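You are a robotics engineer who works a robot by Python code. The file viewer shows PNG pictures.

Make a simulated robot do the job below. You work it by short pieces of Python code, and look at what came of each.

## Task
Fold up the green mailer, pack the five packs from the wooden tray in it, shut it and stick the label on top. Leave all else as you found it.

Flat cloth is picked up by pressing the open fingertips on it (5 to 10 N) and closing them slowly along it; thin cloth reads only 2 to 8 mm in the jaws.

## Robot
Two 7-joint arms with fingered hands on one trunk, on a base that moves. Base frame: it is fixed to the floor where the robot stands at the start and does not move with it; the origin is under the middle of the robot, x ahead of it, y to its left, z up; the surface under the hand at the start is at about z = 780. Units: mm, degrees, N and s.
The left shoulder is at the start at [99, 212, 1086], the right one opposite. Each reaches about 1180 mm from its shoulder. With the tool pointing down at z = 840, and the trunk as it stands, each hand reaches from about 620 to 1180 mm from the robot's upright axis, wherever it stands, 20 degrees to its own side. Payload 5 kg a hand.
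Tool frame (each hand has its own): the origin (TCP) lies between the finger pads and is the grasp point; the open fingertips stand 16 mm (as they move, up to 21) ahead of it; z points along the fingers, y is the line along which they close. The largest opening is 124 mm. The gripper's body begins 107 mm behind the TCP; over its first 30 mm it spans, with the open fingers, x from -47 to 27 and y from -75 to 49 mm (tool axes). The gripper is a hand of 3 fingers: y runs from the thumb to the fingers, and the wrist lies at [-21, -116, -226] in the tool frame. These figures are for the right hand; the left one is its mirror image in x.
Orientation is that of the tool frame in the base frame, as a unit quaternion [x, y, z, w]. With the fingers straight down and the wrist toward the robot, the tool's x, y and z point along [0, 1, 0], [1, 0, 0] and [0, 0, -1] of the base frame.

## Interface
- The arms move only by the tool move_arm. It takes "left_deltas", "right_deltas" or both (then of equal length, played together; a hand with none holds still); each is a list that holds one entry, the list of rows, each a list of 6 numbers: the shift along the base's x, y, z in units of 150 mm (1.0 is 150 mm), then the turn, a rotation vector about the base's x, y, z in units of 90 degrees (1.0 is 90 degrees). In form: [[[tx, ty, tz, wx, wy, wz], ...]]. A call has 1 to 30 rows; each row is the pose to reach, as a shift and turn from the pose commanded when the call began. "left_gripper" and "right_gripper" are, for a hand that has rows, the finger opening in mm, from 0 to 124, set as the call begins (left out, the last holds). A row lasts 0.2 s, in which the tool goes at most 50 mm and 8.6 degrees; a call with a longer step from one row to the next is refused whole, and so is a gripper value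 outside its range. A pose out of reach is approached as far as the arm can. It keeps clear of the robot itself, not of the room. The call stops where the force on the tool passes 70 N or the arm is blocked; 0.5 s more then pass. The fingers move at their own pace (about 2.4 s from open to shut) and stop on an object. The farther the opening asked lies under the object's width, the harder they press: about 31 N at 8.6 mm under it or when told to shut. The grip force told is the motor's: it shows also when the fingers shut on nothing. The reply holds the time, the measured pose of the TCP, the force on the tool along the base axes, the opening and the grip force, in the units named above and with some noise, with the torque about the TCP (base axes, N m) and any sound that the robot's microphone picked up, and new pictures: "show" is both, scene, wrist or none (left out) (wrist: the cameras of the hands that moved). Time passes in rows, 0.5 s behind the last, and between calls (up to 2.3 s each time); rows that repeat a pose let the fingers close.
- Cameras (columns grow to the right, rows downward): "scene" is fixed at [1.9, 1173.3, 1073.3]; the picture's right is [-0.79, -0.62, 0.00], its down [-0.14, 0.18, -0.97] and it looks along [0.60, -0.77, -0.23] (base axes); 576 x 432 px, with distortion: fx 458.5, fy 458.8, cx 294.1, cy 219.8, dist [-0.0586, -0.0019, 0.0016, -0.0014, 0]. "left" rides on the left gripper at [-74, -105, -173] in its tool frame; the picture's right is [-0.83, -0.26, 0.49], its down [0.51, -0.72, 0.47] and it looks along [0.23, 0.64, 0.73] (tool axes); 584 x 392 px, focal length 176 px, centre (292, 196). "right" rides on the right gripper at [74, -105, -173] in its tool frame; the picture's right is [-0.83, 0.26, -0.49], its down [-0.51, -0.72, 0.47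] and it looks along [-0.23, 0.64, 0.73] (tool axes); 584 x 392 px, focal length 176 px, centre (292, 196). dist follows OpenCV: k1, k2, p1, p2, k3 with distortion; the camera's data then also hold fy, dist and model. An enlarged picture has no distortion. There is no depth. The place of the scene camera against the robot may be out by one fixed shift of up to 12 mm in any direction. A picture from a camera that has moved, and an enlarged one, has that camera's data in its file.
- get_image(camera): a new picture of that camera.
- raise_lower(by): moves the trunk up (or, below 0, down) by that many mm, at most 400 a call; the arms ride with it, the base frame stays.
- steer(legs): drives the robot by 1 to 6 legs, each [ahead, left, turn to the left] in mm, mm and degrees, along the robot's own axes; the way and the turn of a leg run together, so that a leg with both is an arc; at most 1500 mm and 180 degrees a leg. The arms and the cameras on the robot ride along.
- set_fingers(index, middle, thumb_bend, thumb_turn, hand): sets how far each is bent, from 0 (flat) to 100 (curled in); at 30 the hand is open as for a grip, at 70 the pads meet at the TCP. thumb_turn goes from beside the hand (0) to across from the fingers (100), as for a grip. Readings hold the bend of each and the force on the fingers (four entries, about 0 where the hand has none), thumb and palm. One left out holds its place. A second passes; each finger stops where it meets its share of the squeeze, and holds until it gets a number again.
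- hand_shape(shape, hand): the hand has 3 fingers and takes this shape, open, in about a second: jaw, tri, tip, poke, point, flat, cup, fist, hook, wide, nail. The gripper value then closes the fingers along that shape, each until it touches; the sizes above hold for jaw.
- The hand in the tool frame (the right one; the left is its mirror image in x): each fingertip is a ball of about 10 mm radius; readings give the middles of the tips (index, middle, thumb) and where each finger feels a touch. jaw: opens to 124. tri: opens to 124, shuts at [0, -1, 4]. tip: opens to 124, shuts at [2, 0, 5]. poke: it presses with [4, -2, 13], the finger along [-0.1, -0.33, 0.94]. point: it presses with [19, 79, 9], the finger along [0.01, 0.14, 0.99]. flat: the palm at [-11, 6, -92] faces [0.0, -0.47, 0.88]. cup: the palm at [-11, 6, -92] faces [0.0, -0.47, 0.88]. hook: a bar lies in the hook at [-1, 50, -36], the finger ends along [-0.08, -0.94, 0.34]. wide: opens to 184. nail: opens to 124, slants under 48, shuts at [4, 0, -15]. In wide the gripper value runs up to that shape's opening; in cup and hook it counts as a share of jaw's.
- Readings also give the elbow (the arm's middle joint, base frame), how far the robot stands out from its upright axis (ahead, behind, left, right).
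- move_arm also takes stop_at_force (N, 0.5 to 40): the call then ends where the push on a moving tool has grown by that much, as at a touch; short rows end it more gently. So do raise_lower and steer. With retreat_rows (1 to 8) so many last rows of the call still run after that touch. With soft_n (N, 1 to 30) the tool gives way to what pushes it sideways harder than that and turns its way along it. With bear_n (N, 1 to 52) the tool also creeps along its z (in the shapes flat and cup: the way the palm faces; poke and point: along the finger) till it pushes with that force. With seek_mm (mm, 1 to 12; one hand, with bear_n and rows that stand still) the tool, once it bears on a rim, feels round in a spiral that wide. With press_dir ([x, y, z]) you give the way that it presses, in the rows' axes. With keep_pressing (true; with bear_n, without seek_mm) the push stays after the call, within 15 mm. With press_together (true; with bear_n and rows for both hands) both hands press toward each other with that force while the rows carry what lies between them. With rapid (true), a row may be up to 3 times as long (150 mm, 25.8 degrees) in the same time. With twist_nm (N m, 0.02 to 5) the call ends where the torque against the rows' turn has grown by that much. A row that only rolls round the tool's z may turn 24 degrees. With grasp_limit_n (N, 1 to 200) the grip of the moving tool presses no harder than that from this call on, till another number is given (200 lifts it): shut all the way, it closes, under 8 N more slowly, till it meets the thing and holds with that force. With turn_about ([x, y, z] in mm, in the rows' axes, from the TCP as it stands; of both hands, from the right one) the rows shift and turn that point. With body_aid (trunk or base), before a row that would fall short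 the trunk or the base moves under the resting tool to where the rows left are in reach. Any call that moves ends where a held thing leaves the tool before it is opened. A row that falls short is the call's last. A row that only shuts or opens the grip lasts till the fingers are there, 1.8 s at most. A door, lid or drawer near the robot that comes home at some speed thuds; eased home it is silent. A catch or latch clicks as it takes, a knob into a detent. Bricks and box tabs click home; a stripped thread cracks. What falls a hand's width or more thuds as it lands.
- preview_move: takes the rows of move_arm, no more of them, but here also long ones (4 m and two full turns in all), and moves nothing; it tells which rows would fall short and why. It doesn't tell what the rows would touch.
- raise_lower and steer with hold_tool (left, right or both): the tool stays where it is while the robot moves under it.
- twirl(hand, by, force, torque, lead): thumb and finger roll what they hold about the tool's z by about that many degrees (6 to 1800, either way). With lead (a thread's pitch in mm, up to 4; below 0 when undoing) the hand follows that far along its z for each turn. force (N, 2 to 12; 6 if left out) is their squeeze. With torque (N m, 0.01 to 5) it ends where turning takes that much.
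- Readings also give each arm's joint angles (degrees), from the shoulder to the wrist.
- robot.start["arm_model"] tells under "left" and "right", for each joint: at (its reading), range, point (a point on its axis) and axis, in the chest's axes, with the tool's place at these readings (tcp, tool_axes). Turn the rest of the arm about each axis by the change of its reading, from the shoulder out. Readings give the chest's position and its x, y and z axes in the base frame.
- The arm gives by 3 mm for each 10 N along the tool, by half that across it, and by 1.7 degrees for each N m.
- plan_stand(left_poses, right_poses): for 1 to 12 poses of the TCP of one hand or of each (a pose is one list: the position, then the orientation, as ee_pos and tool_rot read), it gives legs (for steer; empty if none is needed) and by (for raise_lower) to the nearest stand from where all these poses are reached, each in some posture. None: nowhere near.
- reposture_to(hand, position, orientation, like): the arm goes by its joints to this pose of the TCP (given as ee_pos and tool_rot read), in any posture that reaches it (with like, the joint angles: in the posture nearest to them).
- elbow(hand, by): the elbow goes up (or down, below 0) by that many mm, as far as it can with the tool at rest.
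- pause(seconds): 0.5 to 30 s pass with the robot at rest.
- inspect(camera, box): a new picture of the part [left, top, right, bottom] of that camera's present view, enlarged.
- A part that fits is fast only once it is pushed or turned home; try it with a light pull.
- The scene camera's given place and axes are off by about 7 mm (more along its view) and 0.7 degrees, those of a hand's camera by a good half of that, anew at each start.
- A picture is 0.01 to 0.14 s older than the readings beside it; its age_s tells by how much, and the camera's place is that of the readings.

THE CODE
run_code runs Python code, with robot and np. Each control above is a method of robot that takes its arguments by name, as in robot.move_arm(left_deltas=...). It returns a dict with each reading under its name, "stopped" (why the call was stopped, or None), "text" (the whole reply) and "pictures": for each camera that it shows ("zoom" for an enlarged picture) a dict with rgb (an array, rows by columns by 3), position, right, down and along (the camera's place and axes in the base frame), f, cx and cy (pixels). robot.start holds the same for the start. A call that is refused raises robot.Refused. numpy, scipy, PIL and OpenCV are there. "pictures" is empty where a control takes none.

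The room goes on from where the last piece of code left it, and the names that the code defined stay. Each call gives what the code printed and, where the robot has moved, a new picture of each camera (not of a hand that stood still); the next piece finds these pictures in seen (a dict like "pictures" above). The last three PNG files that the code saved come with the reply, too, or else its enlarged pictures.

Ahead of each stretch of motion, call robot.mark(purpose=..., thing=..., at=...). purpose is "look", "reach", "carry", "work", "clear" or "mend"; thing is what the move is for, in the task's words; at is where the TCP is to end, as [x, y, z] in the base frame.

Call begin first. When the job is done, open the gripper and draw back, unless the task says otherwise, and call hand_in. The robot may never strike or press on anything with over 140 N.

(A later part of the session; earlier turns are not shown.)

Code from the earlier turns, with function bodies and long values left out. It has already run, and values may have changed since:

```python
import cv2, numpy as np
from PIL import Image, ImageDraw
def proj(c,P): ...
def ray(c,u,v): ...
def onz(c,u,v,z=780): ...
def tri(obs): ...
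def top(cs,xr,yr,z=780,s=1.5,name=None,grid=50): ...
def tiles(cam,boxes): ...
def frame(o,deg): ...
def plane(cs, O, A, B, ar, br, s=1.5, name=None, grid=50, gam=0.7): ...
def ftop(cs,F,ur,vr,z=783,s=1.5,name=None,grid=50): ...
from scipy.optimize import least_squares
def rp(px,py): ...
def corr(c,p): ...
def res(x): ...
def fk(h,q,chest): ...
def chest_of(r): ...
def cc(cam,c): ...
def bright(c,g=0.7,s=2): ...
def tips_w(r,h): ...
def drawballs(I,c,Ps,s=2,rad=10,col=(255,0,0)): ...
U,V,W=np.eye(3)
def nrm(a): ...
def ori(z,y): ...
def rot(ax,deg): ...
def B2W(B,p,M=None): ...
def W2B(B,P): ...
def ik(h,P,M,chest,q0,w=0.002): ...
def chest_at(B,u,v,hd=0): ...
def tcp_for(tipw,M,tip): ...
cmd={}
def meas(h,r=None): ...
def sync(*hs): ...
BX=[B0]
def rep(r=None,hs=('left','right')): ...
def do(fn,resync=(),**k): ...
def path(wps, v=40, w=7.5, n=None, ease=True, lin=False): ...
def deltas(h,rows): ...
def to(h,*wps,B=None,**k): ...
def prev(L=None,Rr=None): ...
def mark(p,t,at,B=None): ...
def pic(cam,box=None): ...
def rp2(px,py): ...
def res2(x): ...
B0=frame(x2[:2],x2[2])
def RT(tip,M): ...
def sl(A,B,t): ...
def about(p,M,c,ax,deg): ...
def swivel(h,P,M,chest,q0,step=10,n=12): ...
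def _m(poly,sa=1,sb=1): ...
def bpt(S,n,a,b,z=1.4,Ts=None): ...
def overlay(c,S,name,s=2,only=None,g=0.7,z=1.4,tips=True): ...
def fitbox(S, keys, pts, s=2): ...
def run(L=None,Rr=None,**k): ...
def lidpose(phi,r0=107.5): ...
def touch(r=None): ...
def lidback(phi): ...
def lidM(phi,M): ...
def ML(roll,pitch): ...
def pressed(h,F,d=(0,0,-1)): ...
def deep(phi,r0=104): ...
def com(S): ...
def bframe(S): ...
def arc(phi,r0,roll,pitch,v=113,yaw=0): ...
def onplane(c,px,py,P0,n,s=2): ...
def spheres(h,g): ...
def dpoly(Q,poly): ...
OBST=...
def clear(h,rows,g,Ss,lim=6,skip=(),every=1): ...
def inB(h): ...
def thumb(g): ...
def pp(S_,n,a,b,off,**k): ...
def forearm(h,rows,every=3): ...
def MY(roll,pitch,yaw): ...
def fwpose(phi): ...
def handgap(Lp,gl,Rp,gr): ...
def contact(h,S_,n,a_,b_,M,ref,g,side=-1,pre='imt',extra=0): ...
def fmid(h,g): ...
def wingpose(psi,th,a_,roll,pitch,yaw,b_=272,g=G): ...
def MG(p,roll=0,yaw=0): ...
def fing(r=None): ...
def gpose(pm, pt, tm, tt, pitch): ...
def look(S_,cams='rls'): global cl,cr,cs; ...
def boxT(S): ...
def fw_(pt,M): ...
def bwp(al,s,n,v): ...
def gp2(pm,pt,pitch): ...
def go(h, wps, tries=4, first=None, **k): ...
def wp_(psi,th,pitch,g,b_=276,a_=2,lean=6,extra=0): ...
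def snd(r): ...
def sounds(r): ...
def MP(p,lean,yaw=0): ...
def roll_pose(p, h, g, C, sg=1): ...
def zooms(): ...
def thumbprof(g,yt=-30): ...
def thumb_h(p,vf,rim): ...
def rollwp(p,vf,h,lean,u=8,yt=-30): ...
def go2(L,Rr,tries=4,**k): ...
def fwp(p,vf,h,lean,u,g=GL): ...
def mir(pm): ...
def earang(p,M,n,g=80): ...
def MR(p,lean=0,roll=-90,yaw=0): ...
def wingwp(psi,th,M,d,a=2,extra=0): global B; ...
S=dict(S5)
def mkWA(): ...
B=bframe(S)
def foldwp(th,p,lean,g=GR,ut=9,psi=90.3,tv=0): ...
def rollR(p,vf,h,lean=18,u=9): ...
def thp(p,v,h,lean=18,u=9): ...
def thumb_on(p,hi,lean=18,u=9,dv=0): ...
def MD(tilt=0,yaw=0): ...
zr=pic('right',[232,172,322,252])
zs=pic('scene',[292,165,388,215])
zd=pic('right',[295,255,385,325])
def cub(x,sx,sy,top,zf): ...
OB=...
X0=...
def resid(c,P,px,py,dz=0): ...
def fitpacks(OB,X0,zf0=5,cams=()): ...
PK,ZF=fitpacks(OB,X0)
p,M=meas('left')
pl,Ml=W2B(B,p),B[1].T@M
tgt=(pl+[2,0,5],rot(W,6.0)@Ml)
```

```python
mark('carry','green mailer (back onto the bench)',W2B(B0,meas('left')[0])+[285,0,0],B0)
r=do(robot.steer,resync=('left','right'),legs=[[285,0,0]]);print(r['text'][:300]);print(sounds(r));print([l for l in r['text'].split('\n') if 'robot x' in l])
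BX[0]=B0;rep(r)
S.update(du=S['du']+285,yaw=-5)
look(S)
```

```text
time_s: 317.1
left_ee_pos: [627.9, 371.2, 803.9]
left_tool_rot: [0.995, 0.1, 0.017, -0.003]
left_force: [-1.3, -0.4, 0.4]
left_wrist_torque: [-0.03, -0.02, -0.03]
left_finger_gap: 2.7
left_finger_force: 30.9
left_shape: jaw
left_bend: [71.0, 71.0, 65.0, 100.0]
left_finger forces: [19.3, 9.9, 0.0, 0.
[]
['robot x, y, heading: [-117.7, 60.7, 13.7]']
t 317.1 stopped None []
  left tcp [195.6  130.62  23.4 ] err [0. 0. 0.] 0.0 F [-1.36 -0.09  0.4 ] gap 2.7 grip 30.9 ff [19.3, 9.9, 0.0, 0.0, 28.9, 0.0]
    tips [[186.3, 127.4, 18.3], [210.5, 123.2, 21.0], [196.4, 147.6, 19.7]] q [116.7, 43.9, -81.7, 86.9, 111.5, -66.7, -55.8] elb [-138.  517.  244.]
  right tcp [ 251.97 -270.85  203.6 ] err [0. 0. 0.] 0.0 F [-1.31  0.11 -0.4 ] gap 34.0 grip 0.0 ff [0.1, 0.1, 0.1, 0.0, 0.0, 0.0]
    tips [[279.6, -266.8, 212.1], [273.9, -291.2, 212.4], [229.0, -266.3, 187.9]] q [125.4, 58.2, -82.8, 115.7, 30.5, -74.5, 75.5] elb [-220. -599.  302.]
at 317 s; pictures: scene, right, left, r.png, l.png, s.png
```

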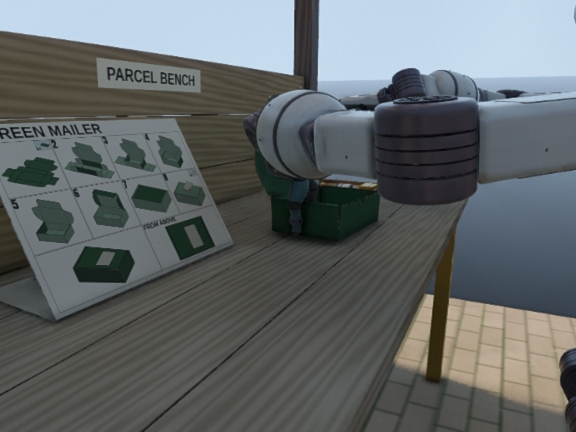

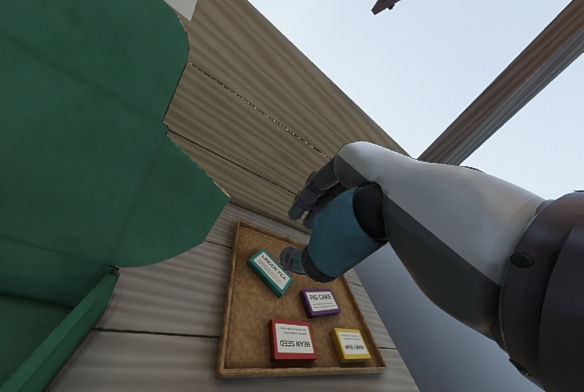

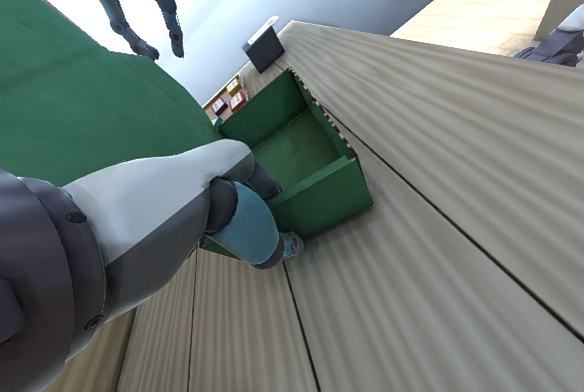

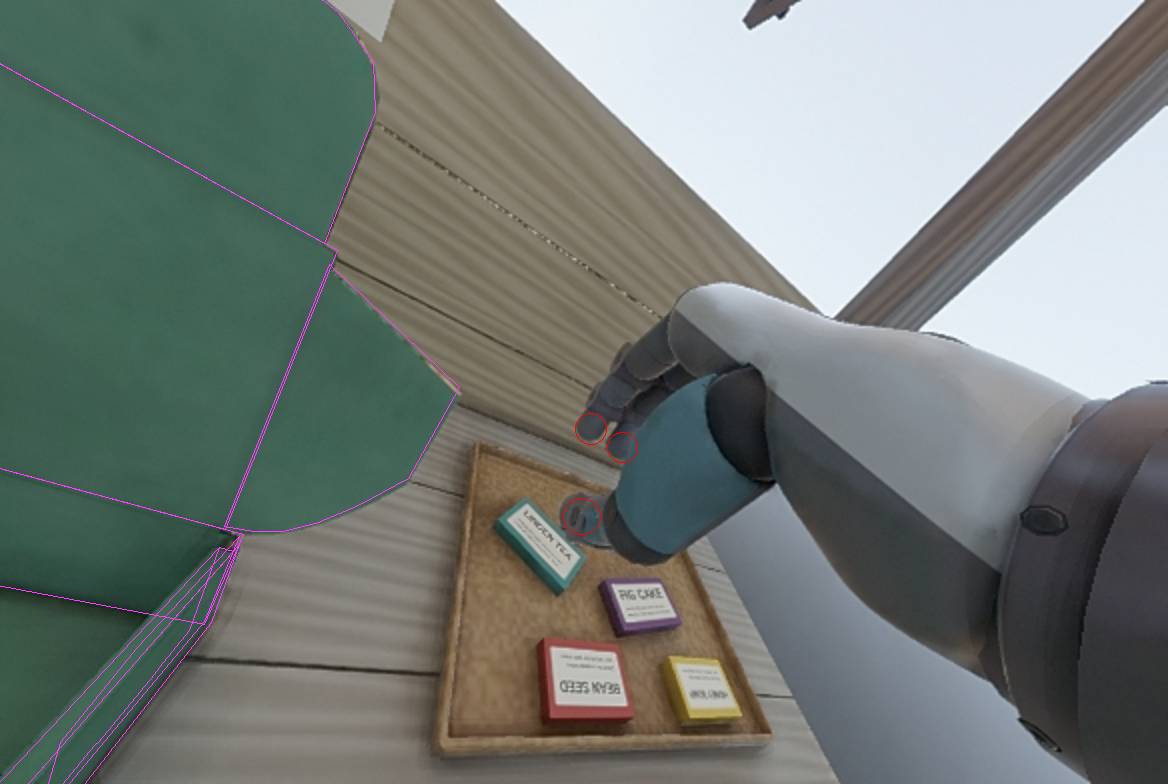

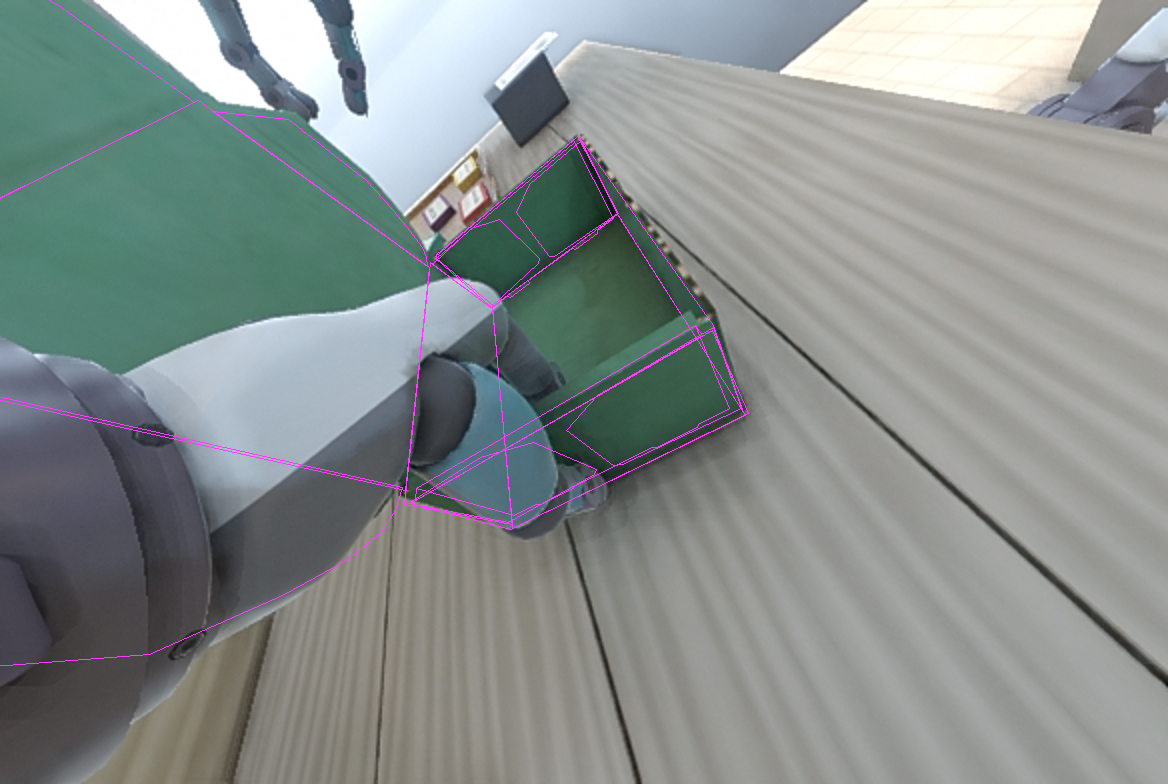

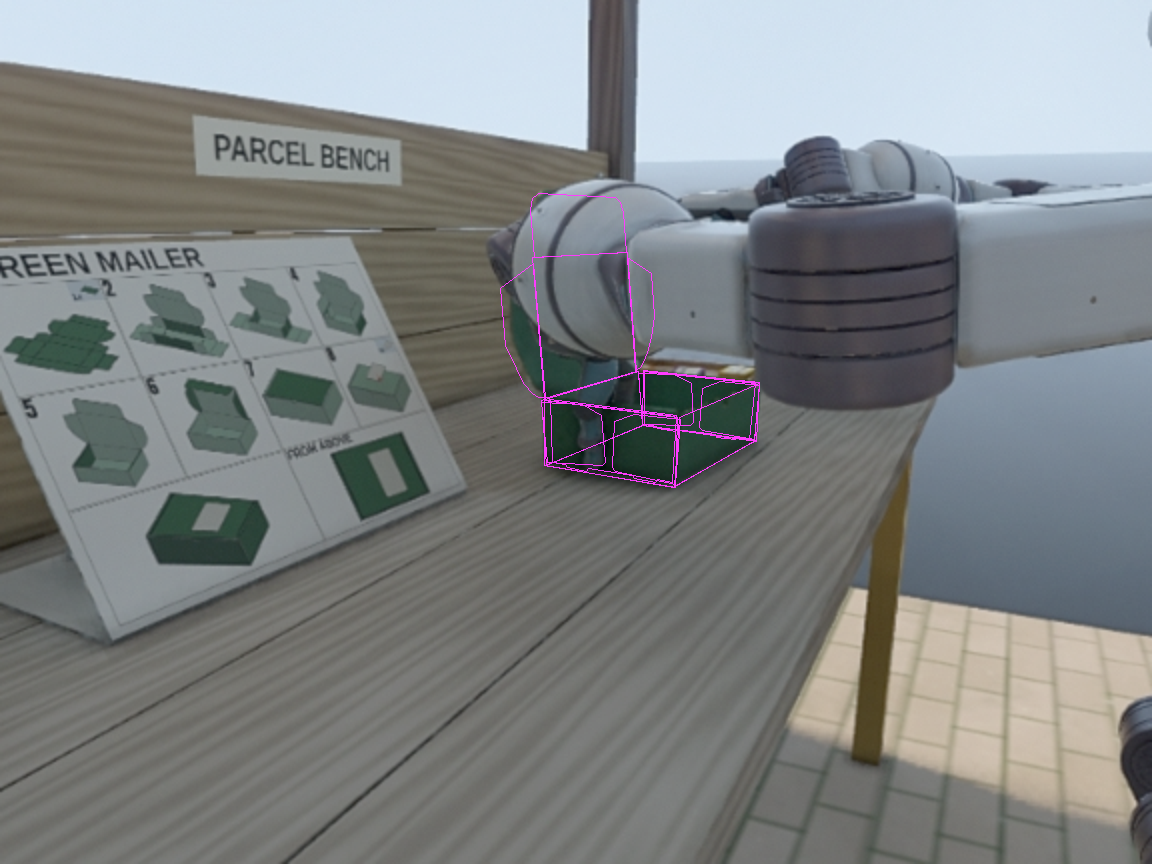

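```python
zr2=pic('right',[215,235,395,385]);bright(zr2,0.7,2).save('z1.png')
I=Image.open('z1.png');d=ImageDraw.Draw(I)
def drawpack(d,c,x,zf,col=(255,0,255)):
    for e in ([(-1,-1,1),(1,-1,1),(1,1,1),(-1,1,1),(-1,-1,1)],[(-1,-1,0),(1,-1,0),(1,1,0),(-1,1,0),(-1,-1,0)]):
        uv=(proj(c,np.array([cub(x,*k,zf) for k in e]))+0.5)*2
        if not np.isnan(uv).any(): d.line([tuple(q) for q in uv],fill=col)
for n in PK: drawpack(d,zr2,PK[n],ZF)
I.save('z2.png')
```

```text
at 317 s; pictures: z1.png, z2.png
```

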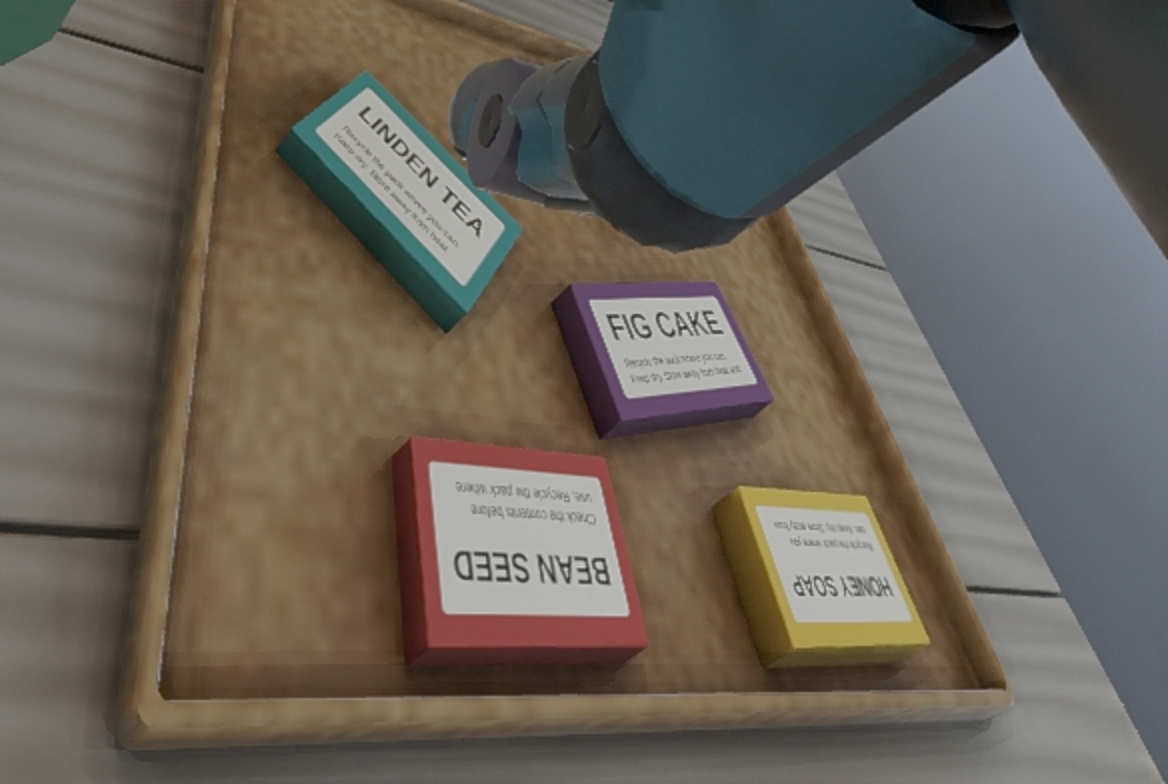

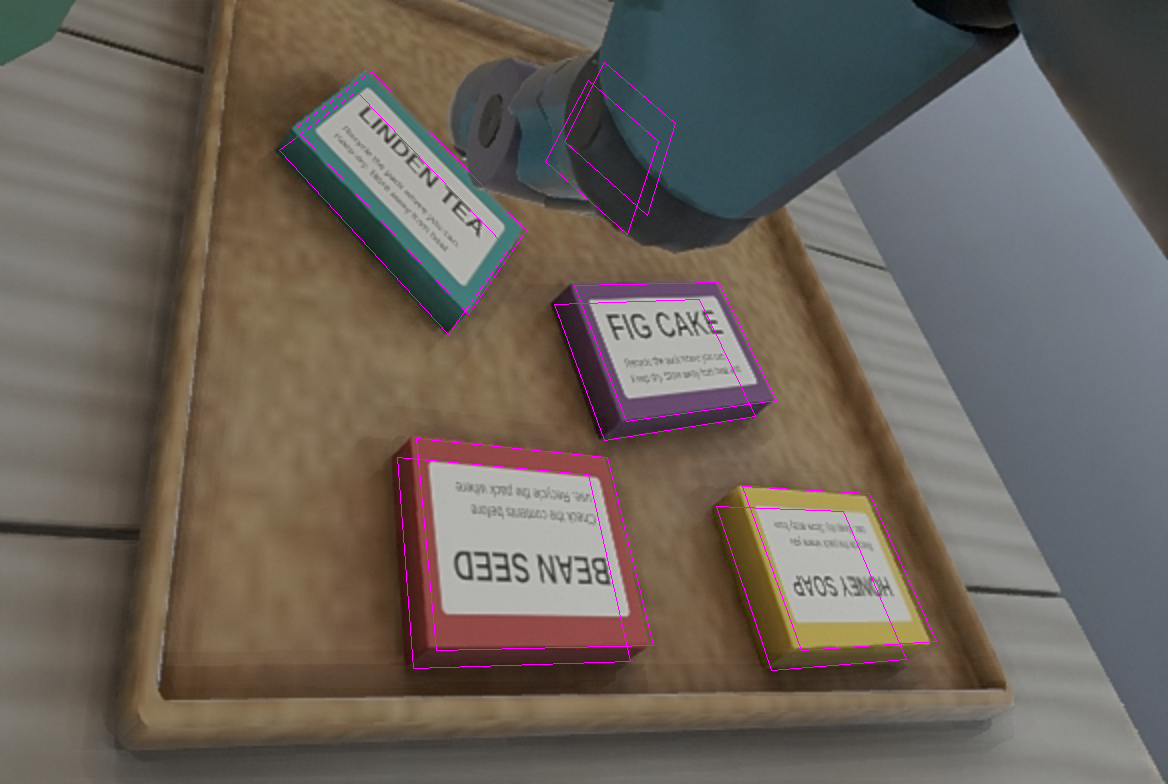

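```python
c=zr2
OB['teal']+=[(c,-1,-1,1,292,129),(c,-1,1,1,366,70),(c,1,1,1,521,230),(c,1,-1,1,465,314),(c,-1,-1,0,277,151),(c,1,-1,0,446,332)]
OB['red']+=[(c,-1,1,1,411,437),(c,1,1,1,604,457),(c,1,-1,1,647,647),(c,-1,-1,1,427,649),(c,-1,1,0,392,456),(c,-1,-1,0,408,667)]
OB['purple']+=[(c,-1,1,1,572,284),(c,1,1,1,716,282),(c,1,-1,1,772,401),(c,-1,-1,1,622,419),(c,-1,1,0,552,304),(c,-1,-1,0,601,439),(c,1,-1,0,752,417)]
OB['yellow']+=[(c,-1,1,1,738,487),(c,1,1,1,866,496),(c,1,-1,1,930,643),(c,-1,-1,1,793,649),(c,-1,1,0,713,507),(c,-1,-1,0,766,668)]
PK,ZF=fitpacks(OB,PK)
# tray rim and floor
for nm_,obs in {'rim FL outer top':[(zr2,139,718),(zr,213,508)],'FL bottom':[(zr2,118,745),(zr,187,545)]}.items():
    P,e=tri([(cc_,x/2-.5,y/2-.5) for cc_,x,y in obs]);print(nm_,W2B(B0,P).round(1),np.round(e,1))
for h in (14,18,22): print(h,[W2B(B0,onplane(zr2,px,py,B2W(B0,[0,0,h]),W)).round(1) for px,py in [(161,695),(1003,688),(139,724),(1012,703)]])
print(W2B(B0,zr2['position']))
```

```text
zf, scene shift [ 5.5  3.3 -5.2 -0.3] rms 0.66 max 1.9
teal [ 355.7 -355.7  -40.1   99.3   58.    14.2]
red [ 229.3 -390.2    1.3   84.    54.8   12.5]
purple [ 307.4 -486.8   11.4   98.1   54.3   14.7]
yellow [ 228.4 -536.6    2.1   78.9   49.8   16.2]
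orange [ 423.3 -495.7   55.3   87.9   54.4   16.5]
rim FL outer top [ 187.4 -268.2   16.8] [1.3 1.3]
FL bottom [ 186.5 -268.1    3.5] [0.6 0.6]
14 [array([ 192.2, -272.6,   14. ]), array([ 194.2, -623.3,   14. ]), array([ 187.1, -268. ,   14. ]), array([ 189.7, -624.8,   14. ])]
18 [array([ 191. , -271.1,   18. ]), array([ 193., -617.,   18.]), array([ 185.9, -266.6,   18. ]), array([ 188.5, -618.4,   18. ])]
22 [array([ 189.8, -269.5,   22. ]), array([ 191.7, -610.7,   22. ]), array([ 184.8, -265.1,   22. ]), array([ 187.3, -612.1,   22. ])]
[ 102.41 -159.75  306.93]
at 317 s; pictures: none, as the robot has not moved
```

```python
ZF=5.0
OBST['tray']=([185,-625,0],[482,-265,17])
B=bframe(S);BX[0]=B
FD=nrm([0,0.78,0.62]);FN=nrm([0,-0.62,0.78])   # flat hand: finger direction and palm normal (tool)
def MF(h,toe,pitch):
    y=np.array([0.78,-0.62,0]);z=np.array([0.62,0.78,0]);M=rot(V,pitch+1e-9)@rot(W,toe+1e-9)@ori(z,y)
    return M if h=='right' else mir((np.zeros(3),M))[1]
print(MF('right',20,40)@FD, MF('left',20,40)@FD)
Ml=MF('left',20,40);Lpark=(tcp_for((95,262,200),Ml,(4,131,-24)),Ml);print(Lpark[0])
pl,M0=inB('left')
wL=[(pl+[0,2,20],M0),(pl+[-3,8,95],sl(M0,Ml,.1)),(Lpark[0]+[-5,-12,0],sl(M0,Ml,.6)),Lpark]
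def gpose_pack(n,lean=5,ang=None):
    x=PK[n];ang=x[2]+90 if ang is None else ang;M=rot(W,ang-90+1e-9)@MR(88.5,lean)
    tip=M@np.array([8.5,x[3]/2+10,4.7]);c=M@np.array([-1,0,4.])
    return np.array([x[0]-c[0],x[1]-c[1],ZF+10.7-tip[2]]),M
G={n:gpose_pack(n) for n in ('red','yellow','teal','purple')};G['orange']=gpose_pack('orange',0,PK['orange'][2]-90)
for n in G: print(n,G[n][0].round(1))
def up(pm,dz): return (pm[0]+[0,0,dz],pm[1])
L=to('left',*wL,v=30,w=7.5);print(len(L));clear('left',L,36,S,lim=10);forearm('left',L,4)
pr,Mr=W2B(B0,cmd['right'][0]),B0[1].T@cmd['right'][1]
Rr=to('right',(np.array([238,-350,140.]),sl(Mr,G['red'][1],.6)),up(G['red'],45),B=B0,v=35,w=7.8);print(len(Rr));clear('right',Rr,100,S,lim=25);forearm('right',Rr,4)
prev(L,Rr)
```

```text
[ 0.72  0.34 -0.6 ] [ 0.72 -0.34 -0.6 ]
[  8.22 197.71 278.04]
red [ 227.9 -390.3   19.8]
yellow [ 227.1 -536.7   19.8]
teal [ 354.6 -354.9   19.6]
purple [ 306.1 -487.1   19.6]
orange [ 423.7 -494.8   19. ]
23
0 [196. 132.  38.] oL:tT+10o
1 [195. 134.  67.] 
2 [194. 136.  95.] 
3 [193. 139. 123.] 
4 [193. 144. 144.] 
5 [192. 149. 166.] 
6 [192. 155. 187.] 
7 [192. 162. 207.] 
8 [192. 169. 226.] 
9 [192. 176. 243.] 
10 [192. 183. 257.] 
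11 [192. 189. 268.] 
12 [193. 194. 275.] card:mM+6
13 [193. 197. 278.] card:mM+8
14 [194. 199. 278.] 
15 [194. 202. 278.] 
16 [195. 204. 278.] 
17 [195. 205. 278.] 
18 [196. 207. 278.] 
19 [197. 208. 278.] 
20 [198. 209. 278.] 
21 [199. 209. 278.] 
22 [199. 209. 278.] 
  forearm 0 25 0.0 [118, 44, -81, 87, 112, -68, -55] [-136, 518, 252]
  forearm 4 23 0.0 [122, 46, -78, 85, 121, -70, -36] [-148, 535, 283]
  forearm 8 58 0.0 [125, 51, -77, 84, 128, -67, -12] [-176, 564, 303]
  forearm 12 93 0.0 [127, 58, -79, 88, 131, -59, 14] [-217, 598, 315]
  forearm 16 124 0.0 [130, 64, -84, 96, 128, -47, 44] [-262, 627, 320]
  forearm 20 167 0.0 [135, 68, -91, 105, 114, -38, 84] [-296, 644, 332]
  forearm 22 183 0.0 [137, 69, -94, 108, 107, -37, 102] [-302, 647, 339]
15
0 [ 251. -276.  201.] 
1 [ 250. -287.  196.] 
2 [ 248. -297.  190.] 
3 [ 246. -307.  183.] 
4 [ 245. -316.  176.] 
5 [ 243. -325.  167.] 
6 [ 241. -334.  158.] 
7 [ 240. -343.  149.] 
8 [ 238. -351.  139.] 
9 [ 236. -359.  128.] 
10 [ 234. -366.  116.] 
11 [ 232. -374.  102.] 
12 [ 231. -380.   88.] 
13 [ 229. -387.   73.] 
14 [ 228. -390.   65.] 
  forearm 0 153 0.0 [125, 60, -83, 116, 32, -70, 72] [-233, -607, 302]
  forearm 4 153 0.0 [126, 68, -84, 108, 61, -43, 28] [-290, -641, 303]
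  forearm 8 136 0.0 [121, 67, -78, 94, 104, -48, -33] [-281, -636, 287]
  forearm 12 113 0.0 [118, 59, -77, 76, 120, -72, -70] [-228, -603, 271]
  forearm 14 101 0.0 [118, 55, -78, 70, 121, -81, -81] [-204, -584, 266]
every row is in reach
left fingertips at the last pose, as now bent (base frame): [[624.0, 448.0, 1061.0], [609.0, 448.0, 1041.0], [603.0, 439.0, 1068.0]]
right fingertips at the last pose, as now bent (base frame): [[766.0, -104.0, 842.0], [789.0, -98.0, 844.0], [788.0, -155.0, 843.0]]
at 317 s; pictures: scene
```

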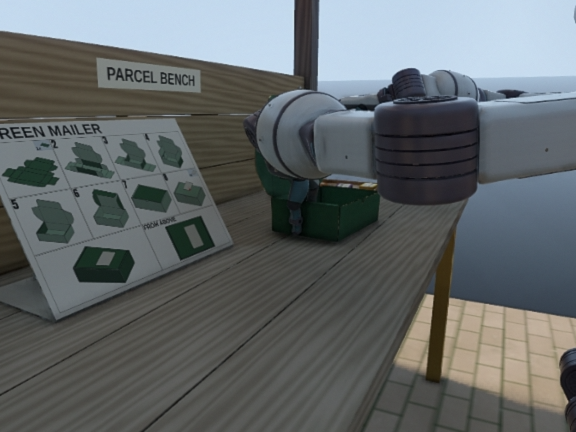

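```python
mark('carry','green mailer (set it down)',pl-[0,0,4])
r=run(to('left',(pl-[0,0,4],M0),n=1),None,quiet=True);rep(r,('left',))
pl,M0=inB('left')
wL=[(pl+[0,2,4],M0),(pl+[-8,8,100],sl(M0,Ml,.15)),(Lpark[0]+[-28,-14,-40],sl(M0,Ml,.6)),Lpark]
L=[cmd['left']]+to('left',*wL,v=30,w=8.0);clear('left',L,36,S,lim=12,every=2)
Rr=to('right',(np.array([238,-350,140.]),sl(Mr,G['red'][1],.6)),up(G['red'],40),B=B0,n=len(L)-4)
mark('reach','red pack',up(G['red'],40)[0],B0)
r=run(L,Rr,lg=36,rg=102,grasp_limit_n=12)
cr=pic('right');z=pic('right',[200,150,380,330]);I=bright(z,0.7,2);d=ImageDraw.Draw(I)
for n in PK: drawpack(d,z,PK[n],ZF)
drawballs(I,z,tips_w(r,'right'));I.save('z1.png')
look(S,'s')
```

```text
t 317.8 stopped None []
  left tcp [ 11.55 120.37  18.  ] err [ 0.06  1.1  -1.4 ] 0.1 F [-0.16 -0.38 -0.6 ] gap 2.7 grip 30.2 ff [20.2, 9.4, 0.0, 0.1, 29.0, 0.1]
    tips [[2.6, 116.3, 12.9], [27.1, 114.3, 15.6], [10.9, 137.4, 14.3]] q [116.3, 43.9, -81.6, 86.8, 111.4, -66.6, -56.0] elb [-353.  476.  242.]
0 [196. 131.  19.] bench:iT+4 base:iT+1i beL:tT+11o oL:tT+8o
2 [193. 136.  62.] iL:mT+10o
4 [188. 139. 119.] 
6 [183. 149. 155.] 
8 [177. 165. 187.] 
10 [172. 181. 212.] 
12 [170. 194. 232.] 
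14 [172. 201. 247.] 
16 [177. 206. 260.] 
18 [185. 209. 271.] 
20 [196. 209. 277.] 
21 [199. 209. 278.] 
t 323.4 stopped None []
  left tcp [  7.21 198.78 276.8 ] err [-1.01  1.07 -1.24] 0.3 F [0.24 0.27 0.5 ] gap 37.2 grip 0.1 ff [0.0, 0.1, 0.0, 0.1, 0.0, 0.1]
    tips [[34.2, 202.6, 264.3], [19.0, 202.8, 248.1], [-13.1, 186.7, 293.5]] q [137.8, 69.4, -94.8, 107.9, 107.4, -37.2, 101.5] elb [-529.  589.  342.]
  right tcp [  88.9  -397.98   60.7 ] err [-0.2  -1.12  0.93] 0.4 F [0.03 0.2  0.3 ] gap 102.6 grip 0.0 ff [0.0, 0.0, 0.0, 0.1, 0.1, 0.0]
    tips [[73.3, -339.3, 55.5], [97.6, -336.7, 59.0], [95.7, -460.2, 55.3]] q [120.6, 55.8, -82.7, 70.4, 123.1, -78.8, -81.9] elb [-323. -633.  279.]
at 323 s; pictures: scene, right, left, z1.png, s.png
```

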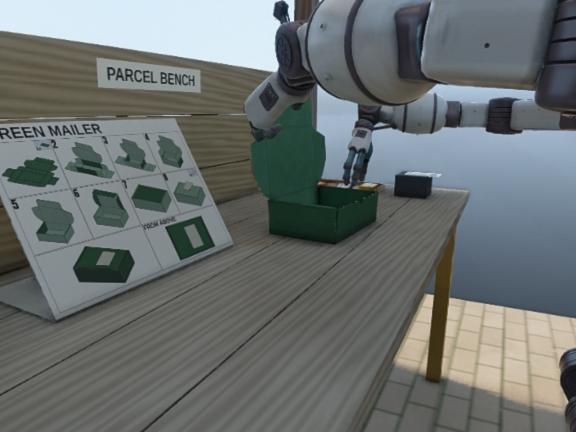

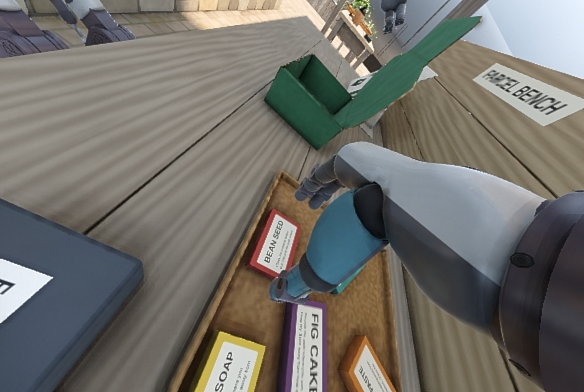

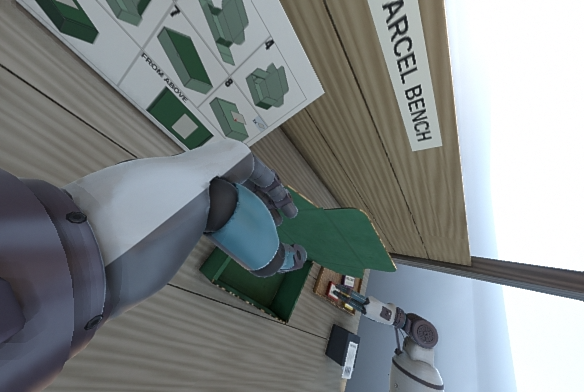

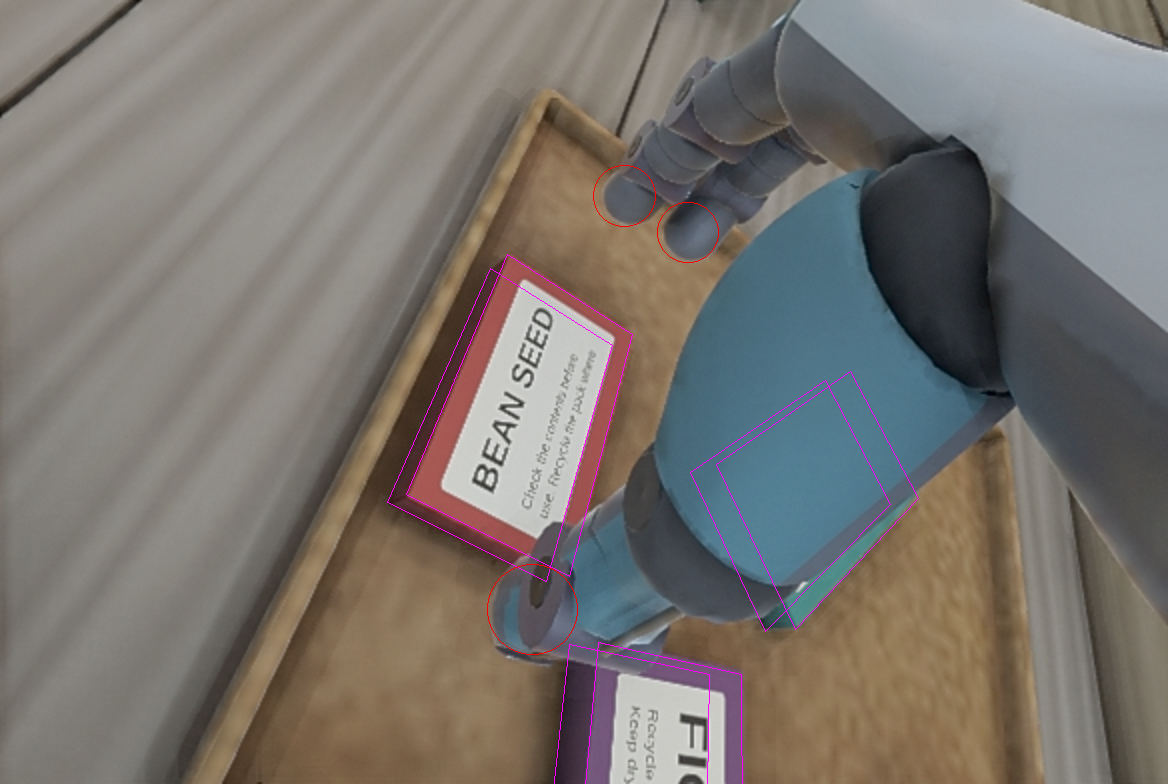

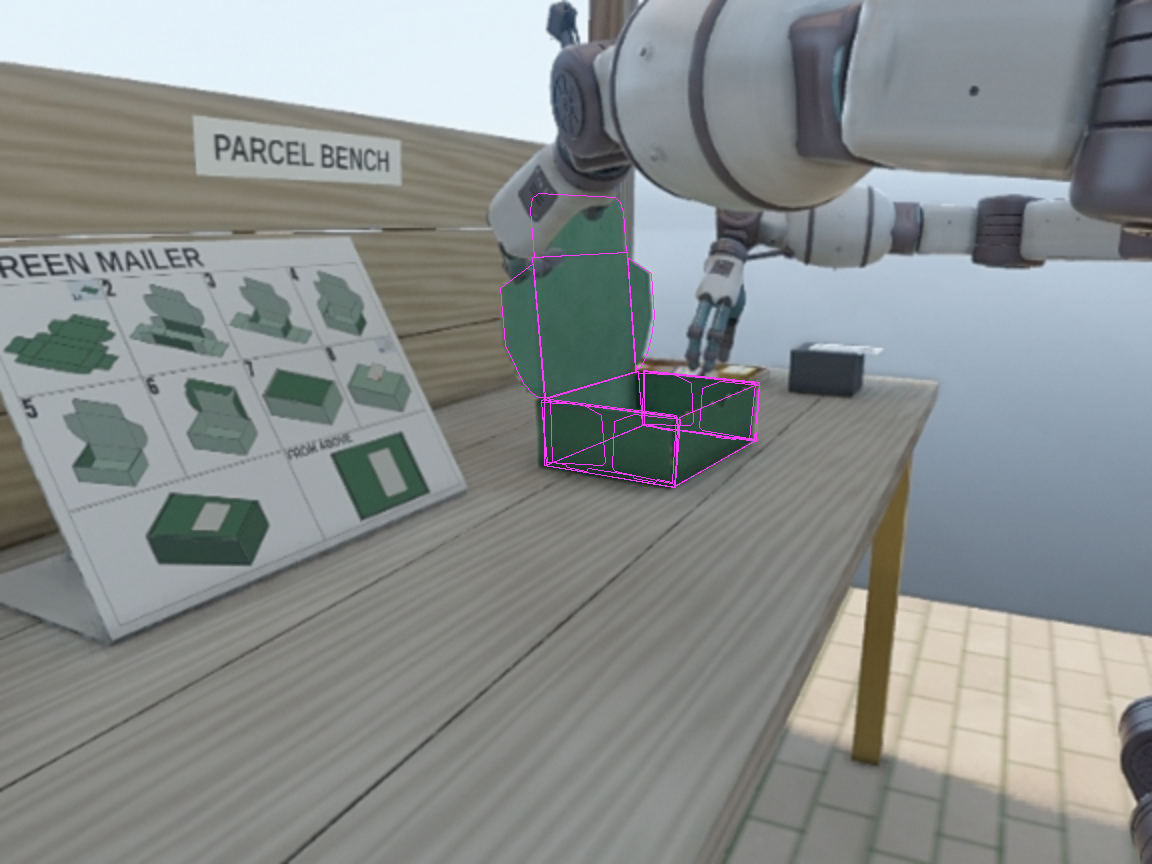

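```python
zb=pic('right',[250,5,490,160]);overlay(zb,S,'z1.png',g=0.6)
zl=pic('left',[190,180,400,340]);overlay(zl,S,'z2.png',g=0.6)
def place_pose(n,u,v,base,yaw=0):
    p,M=G[n];x=PK[n];ang=np.degrees(np.arctan2(M[1,1],M[0,1]))
    ang0=x[2]+90 if n!='orange' else x[2]-90
    Q=rot(W,90+yaw-ang0+1e-9);o=Q@(p-[x[0],x[1],ZF])
    return (np.array([u,v,base+0.8])+o,Q@M)
PL={'red':place_pose('red',33,-4,2.8),'yellow':place_pose('yellow',33,-4,2.8+12.5),'teal':place_pose('teal',-29,-4,2.8),'purple':place_pose('purple',-29,-4,2.8+14.2),'orange':place_pose('orange',2,-4,2.8+28.9,-90)}
def toB(pm): return (W2B(B,B2W(B0,pm[0])),B[1].T@B0[1]@pm[1])
def carry_wps(n):
    g=toB(G[n]);p=PL[n];m=lambda t:sl(g[1],p[1],t)
    u1=min(p[0][0],30)
    if g[0][0]<150: mid=[(np.array([(g[0][0]+u1)/2-8,max(g[0][1]+70,-400) if g[0][1]<-450 else g[0][1]+50,112.]),m(.4))]
    else: mid=[(np.array([g[0][0]*.55,min(g[0][1]+15,-335) if g[0][1]>-400 else g[0][1]+60,110.]),m(.35))]
    return [g,up(g,38)]+mid+[(np.array([u1,-262,136.]),m(.75)),(np.array([u1,-120,140.]),m(.95)),(np.array([p[0][0],p[0][1]-16,118.]),p[1]),(np.array([p[0][0],p[0][1],78.]),p[1]),p]
for n in PL:
    w=carry_wps(n);rows=path([B2W(B,*x) for x in w],v=44,w=8);print(n,len(rows),w[0][0].round(),PL[n][0].round(1))
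    clear('right',rows,PK[n][3]+12,S,lim=16,skip=('tray',),every=2)
```

```text
red 14 [  89. -397.   20.] [31.7 -4.1 18.4]
0 [ 228. -390.   41.] 
2 [ 201. -350.  105.] 
4 [ 182. -271.  134.] 
6 [ 185. -184.  139.] 
8 [194. -98. 140.] 
10 [203. -14. 121.] 
12 [205.   6.  40.] 
13 [205.   6.  18.] bench:tT+4 base:tT+1i
yellow 17 [ 101. -543.   20.] [31.7 -4.1 30.9]
0 [ 227. -537.   41.] 
2 [ 215. -483.   92.] 
4 [ 198. -401.  110.] 
6 [ 185. -318.  128.] 
8 [ 181. -234.  137.] 
10 [ 189. -149.  140.] 
12 [198. -65. 136.] 
14 [205.   3.  95.] 
16 [205.   6.  31.] base:tT+14i
teal 17 [ 212. -351.   20.] [-30.3  -4.1  18.2]
0 [ 355. -355.   41.] 
2 [ 305. -343.   96.] 
4 [ 227. -320.  118.] 
6 [ 154. -281.  130.] 
8 [ 120. -211.  138.] 
10 [ 130. -128.  140.] 
12 [138. -45. 133.] 
14 [143.  11.  81.] 
16 [143.  11.  18.] bench:tT+4 base:tT+1i
purple 17 [ 175. -486.   20.] [-30.3  -4.1  32.4]
0 [ 306. -487.   42.] 
2 [ 264. -451.   98.] 
4 [ 205. -389.  118.] 
6 [ 150. -321.  129.] 
8 [ 121. -240.  136.] 
10 [ 128. -153.  139.] 
12 [136. -65. 137.] 
14 [143.   7.  98.] 
16 [143.  11.  32.] base:tT+16i
orange 19 [ 293. -484.   19.] [ 1.9 -3.  46.5]
0 [ 424. -495.   40.] 
2 [ 376. -470.   91.] 
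4 [ 305. -429.  108.] 
6 [ 240. -377.  121.] 
8 [ 183. -317.  130.] 
10 [ 152. -241.  136.] 
12 [ 159. -157.  139.] 
14 [168. -74. 138.] lid:mD+15i
16 [175.   1. 108.] lid:mD+12i
18 [175.  10.  46.] bw:mD+5i fw:tI+14i lid:mP+6i
at 323 s; pictures: z1.png, z2.png
```

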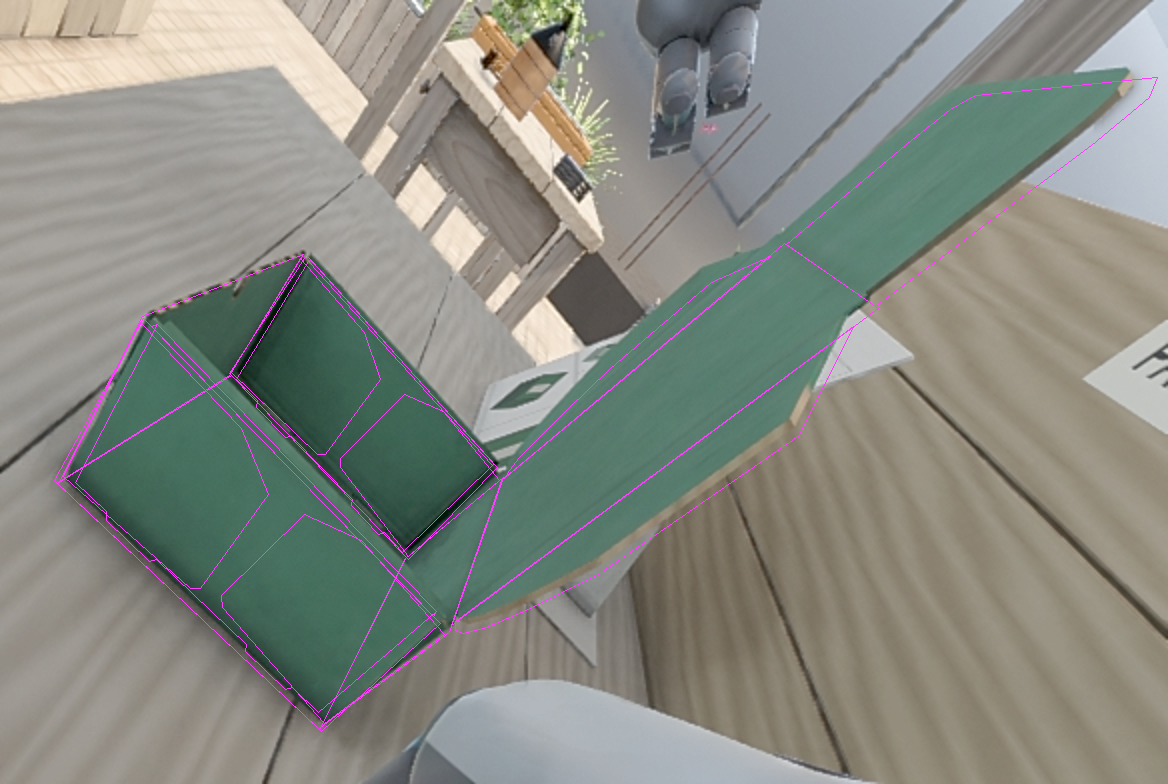

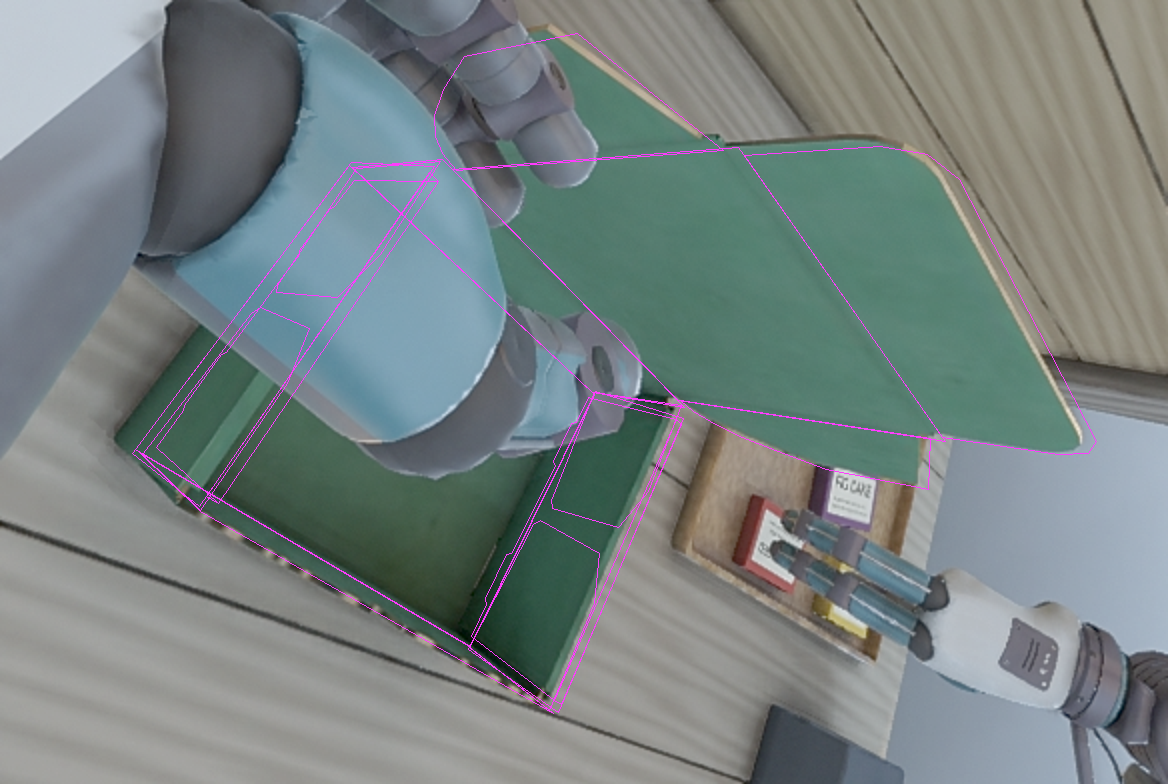

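```python
pts=[(zb,'oR',-85.4,-127.8,63,478),(zb,'oR',85.4,-127.8,324,720),(zb,'oR',-85.4,-206.5,143,318),(zb,'oR',85.4,-206.5,447,628),(zb,'fw',-162,125.5,302,254),(zb,'bw',162,125.5,500,470),(zb,'lid',327,-117.4,866,295),(zb,'dR',295.3,-185.6,793,422),
(zl,'oL',-85.4,127.8,114,439),(zl,'oL',-85.4,206.5,180,500),(zl,'oR',-85.4,-206.5,549,707),(zl,'oR',85.4,-206.5,676,402),(zl,'lid',327,117.4,718,137),(zl,'dL',295.3,185.6,547,27),(zl,'lid',327,-117.4,935,436),(zl,'dR',295.3,-185.6,920,486)]
S=fitbox(S,['du','dv','yaw','bw','fw','lid'],pts);B=bframe(S);BX[0]=B
def grab(n):
    mark('reach',n+' pack',G[n][0],B0)
    r=run(None,to('right',G[n],B=B0,v=16),quiet=True);rep(r,('right',))
    r=run(None,[cmd['right']]*2,rg=PK[n][3]-14,grasp_limit_n=12,quiet=True);rep(r,('right',));fing()
    return r
r=grab('red')
```

```text
{'du': np.float64(174.7), 'dv': np.float64(22.6), 'yaw': np.float64(-4.5), 'bw': np.float64(85.9), 'fw': np.float64(87.3), 'lid': np.float64(-1.0)} res mm [ 1.4 -0.4  2.3  2.   5.9  0.1 -0.8 -6.   2.4 -2.4  1.  -1.2  0.8  0.  -0.6 -0.9  0.6  4.   0.  -0.6  0.6 -1.8  0.4  4.3  0.9  1.3  2.5 -1.4  1.4
  1.2  0.8 -0.8]
t 324.4 stopped None []
  right tcp [  85.05 -408.83   21.8 ] err [-0.14 -1.33  2.03] 0.2 F [ 0.4  -0.67  0.8 ] gap 102.6 grip 0.0 ff [0.0, 0.0, 0.1, 0.1, 0.0, 0.1]
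    tips [[69.8, -350.0, 16.8], [94.2, -347.6, 20.1], [91.3, -471.1, 16.2]] q [117.9, 55.6, -83.6, 70.0, 123.2, -76.3, -84.0] elb [-328. -633.  266.]
t 326.0 stopped None []
  right tcp [  84.76 -408.68   21.9 ] err [-0.42 -1.18  2.13] 0.3 F [0.11 0.08 1.3 ] gap 81.8 grip 12.2 ff [5.0, 5.7, 0.0, 0.1, 12.4, 0.1]
    tips [[71.7, -360.0, 17.1], [96.0, -357.0, 19.5], [90.0, -459.1, 17.4]] q [118.0, 55.6, -83.6, 70.1, 123.0, -76.2, -83.9] elb [-332. -637.  262.]
['left_bend: [58.0, 58.0, 58.0, 100.0]', 'left_fingertips: [[-7.7, 28.5, 5.4], [14.5, 27.3, 4.9], [0.1, -28.8, 3.1]]', 'right_bend: [44.0, 44.0, 44.0, 99.0]', 'right_fingertips: [[8.6, 49.6, 5.2], [-16.0, 50.2, 5.0], [0.1, -50.8, 3.4]]', 'right_touch: [[8.7, 43.7, 5.4], [-14.8, 42.4, 4.7], [1.5, -43.9, 5.1]]']
at 326 s; pictures: scene, right
```

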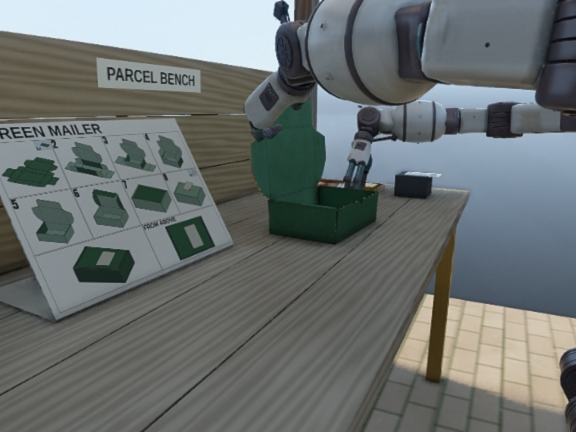

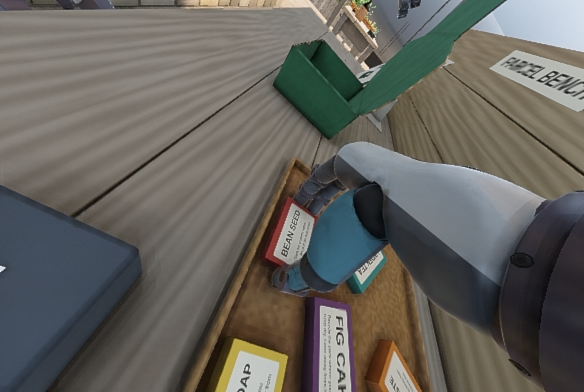

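```python
SPOT={'red':(32,-2,2.8,0),'yellow':(32,-2,2.8+12.5,0),'teal':(-29,-2,2.8,0),'purple':(-29,-2,2.8+14.2,0),'orange':(-3,-2,2.8+28.9,-90)}
def carry(n):
    p,M=meas('right');g0=G[n];G[n]=(W2B(B0,p),B0[1].T@M);PL[n]=place_pose(n,*SPOT[n]);G[n]=g0
    w=carry_wps(n)[1:]
    rows=to('right',*w[:-1],v=42,w=8)
    rows=to('right',*(w[:-1]+[up(w[-1],9)]),v=42,w=8)+path([B2W(B,*up(w[-1],9)),B2W(B,*w[-1])],n=1)
    mark('carry',n+' pack',PL[n][0])
    r=run(None,rows,quiet=True);rep(r,('right',));print(sounds(r));return r
r=carry('red')
look(S,'rl')
```

```text
t 329.7 stopped None []
  right tcp [30.46 -3.71 22.7 ] err [ 0.35 -0.47  2.2 ] 0.4 F [-0.46  0.28 -0.1 ] gap 79.4 grip 11.9 ff [5.0, 5.7, 0.1, 0.1, 10.7, 0.0]
    tips [[22.7, 46.1, 17.7], [47.2, 46.4, 20.1], [31.4, -54.6, 18.6]] q [122.3, 33.5, -90.9, 88.8, 104.7, -52.1, -38.0] elb [-222. -489.  273.]
["right joints allow a turn about the tool's z of: [190.0, -140.0]"]
at 330 s; pictures: scene, right, r.png, l.png
```

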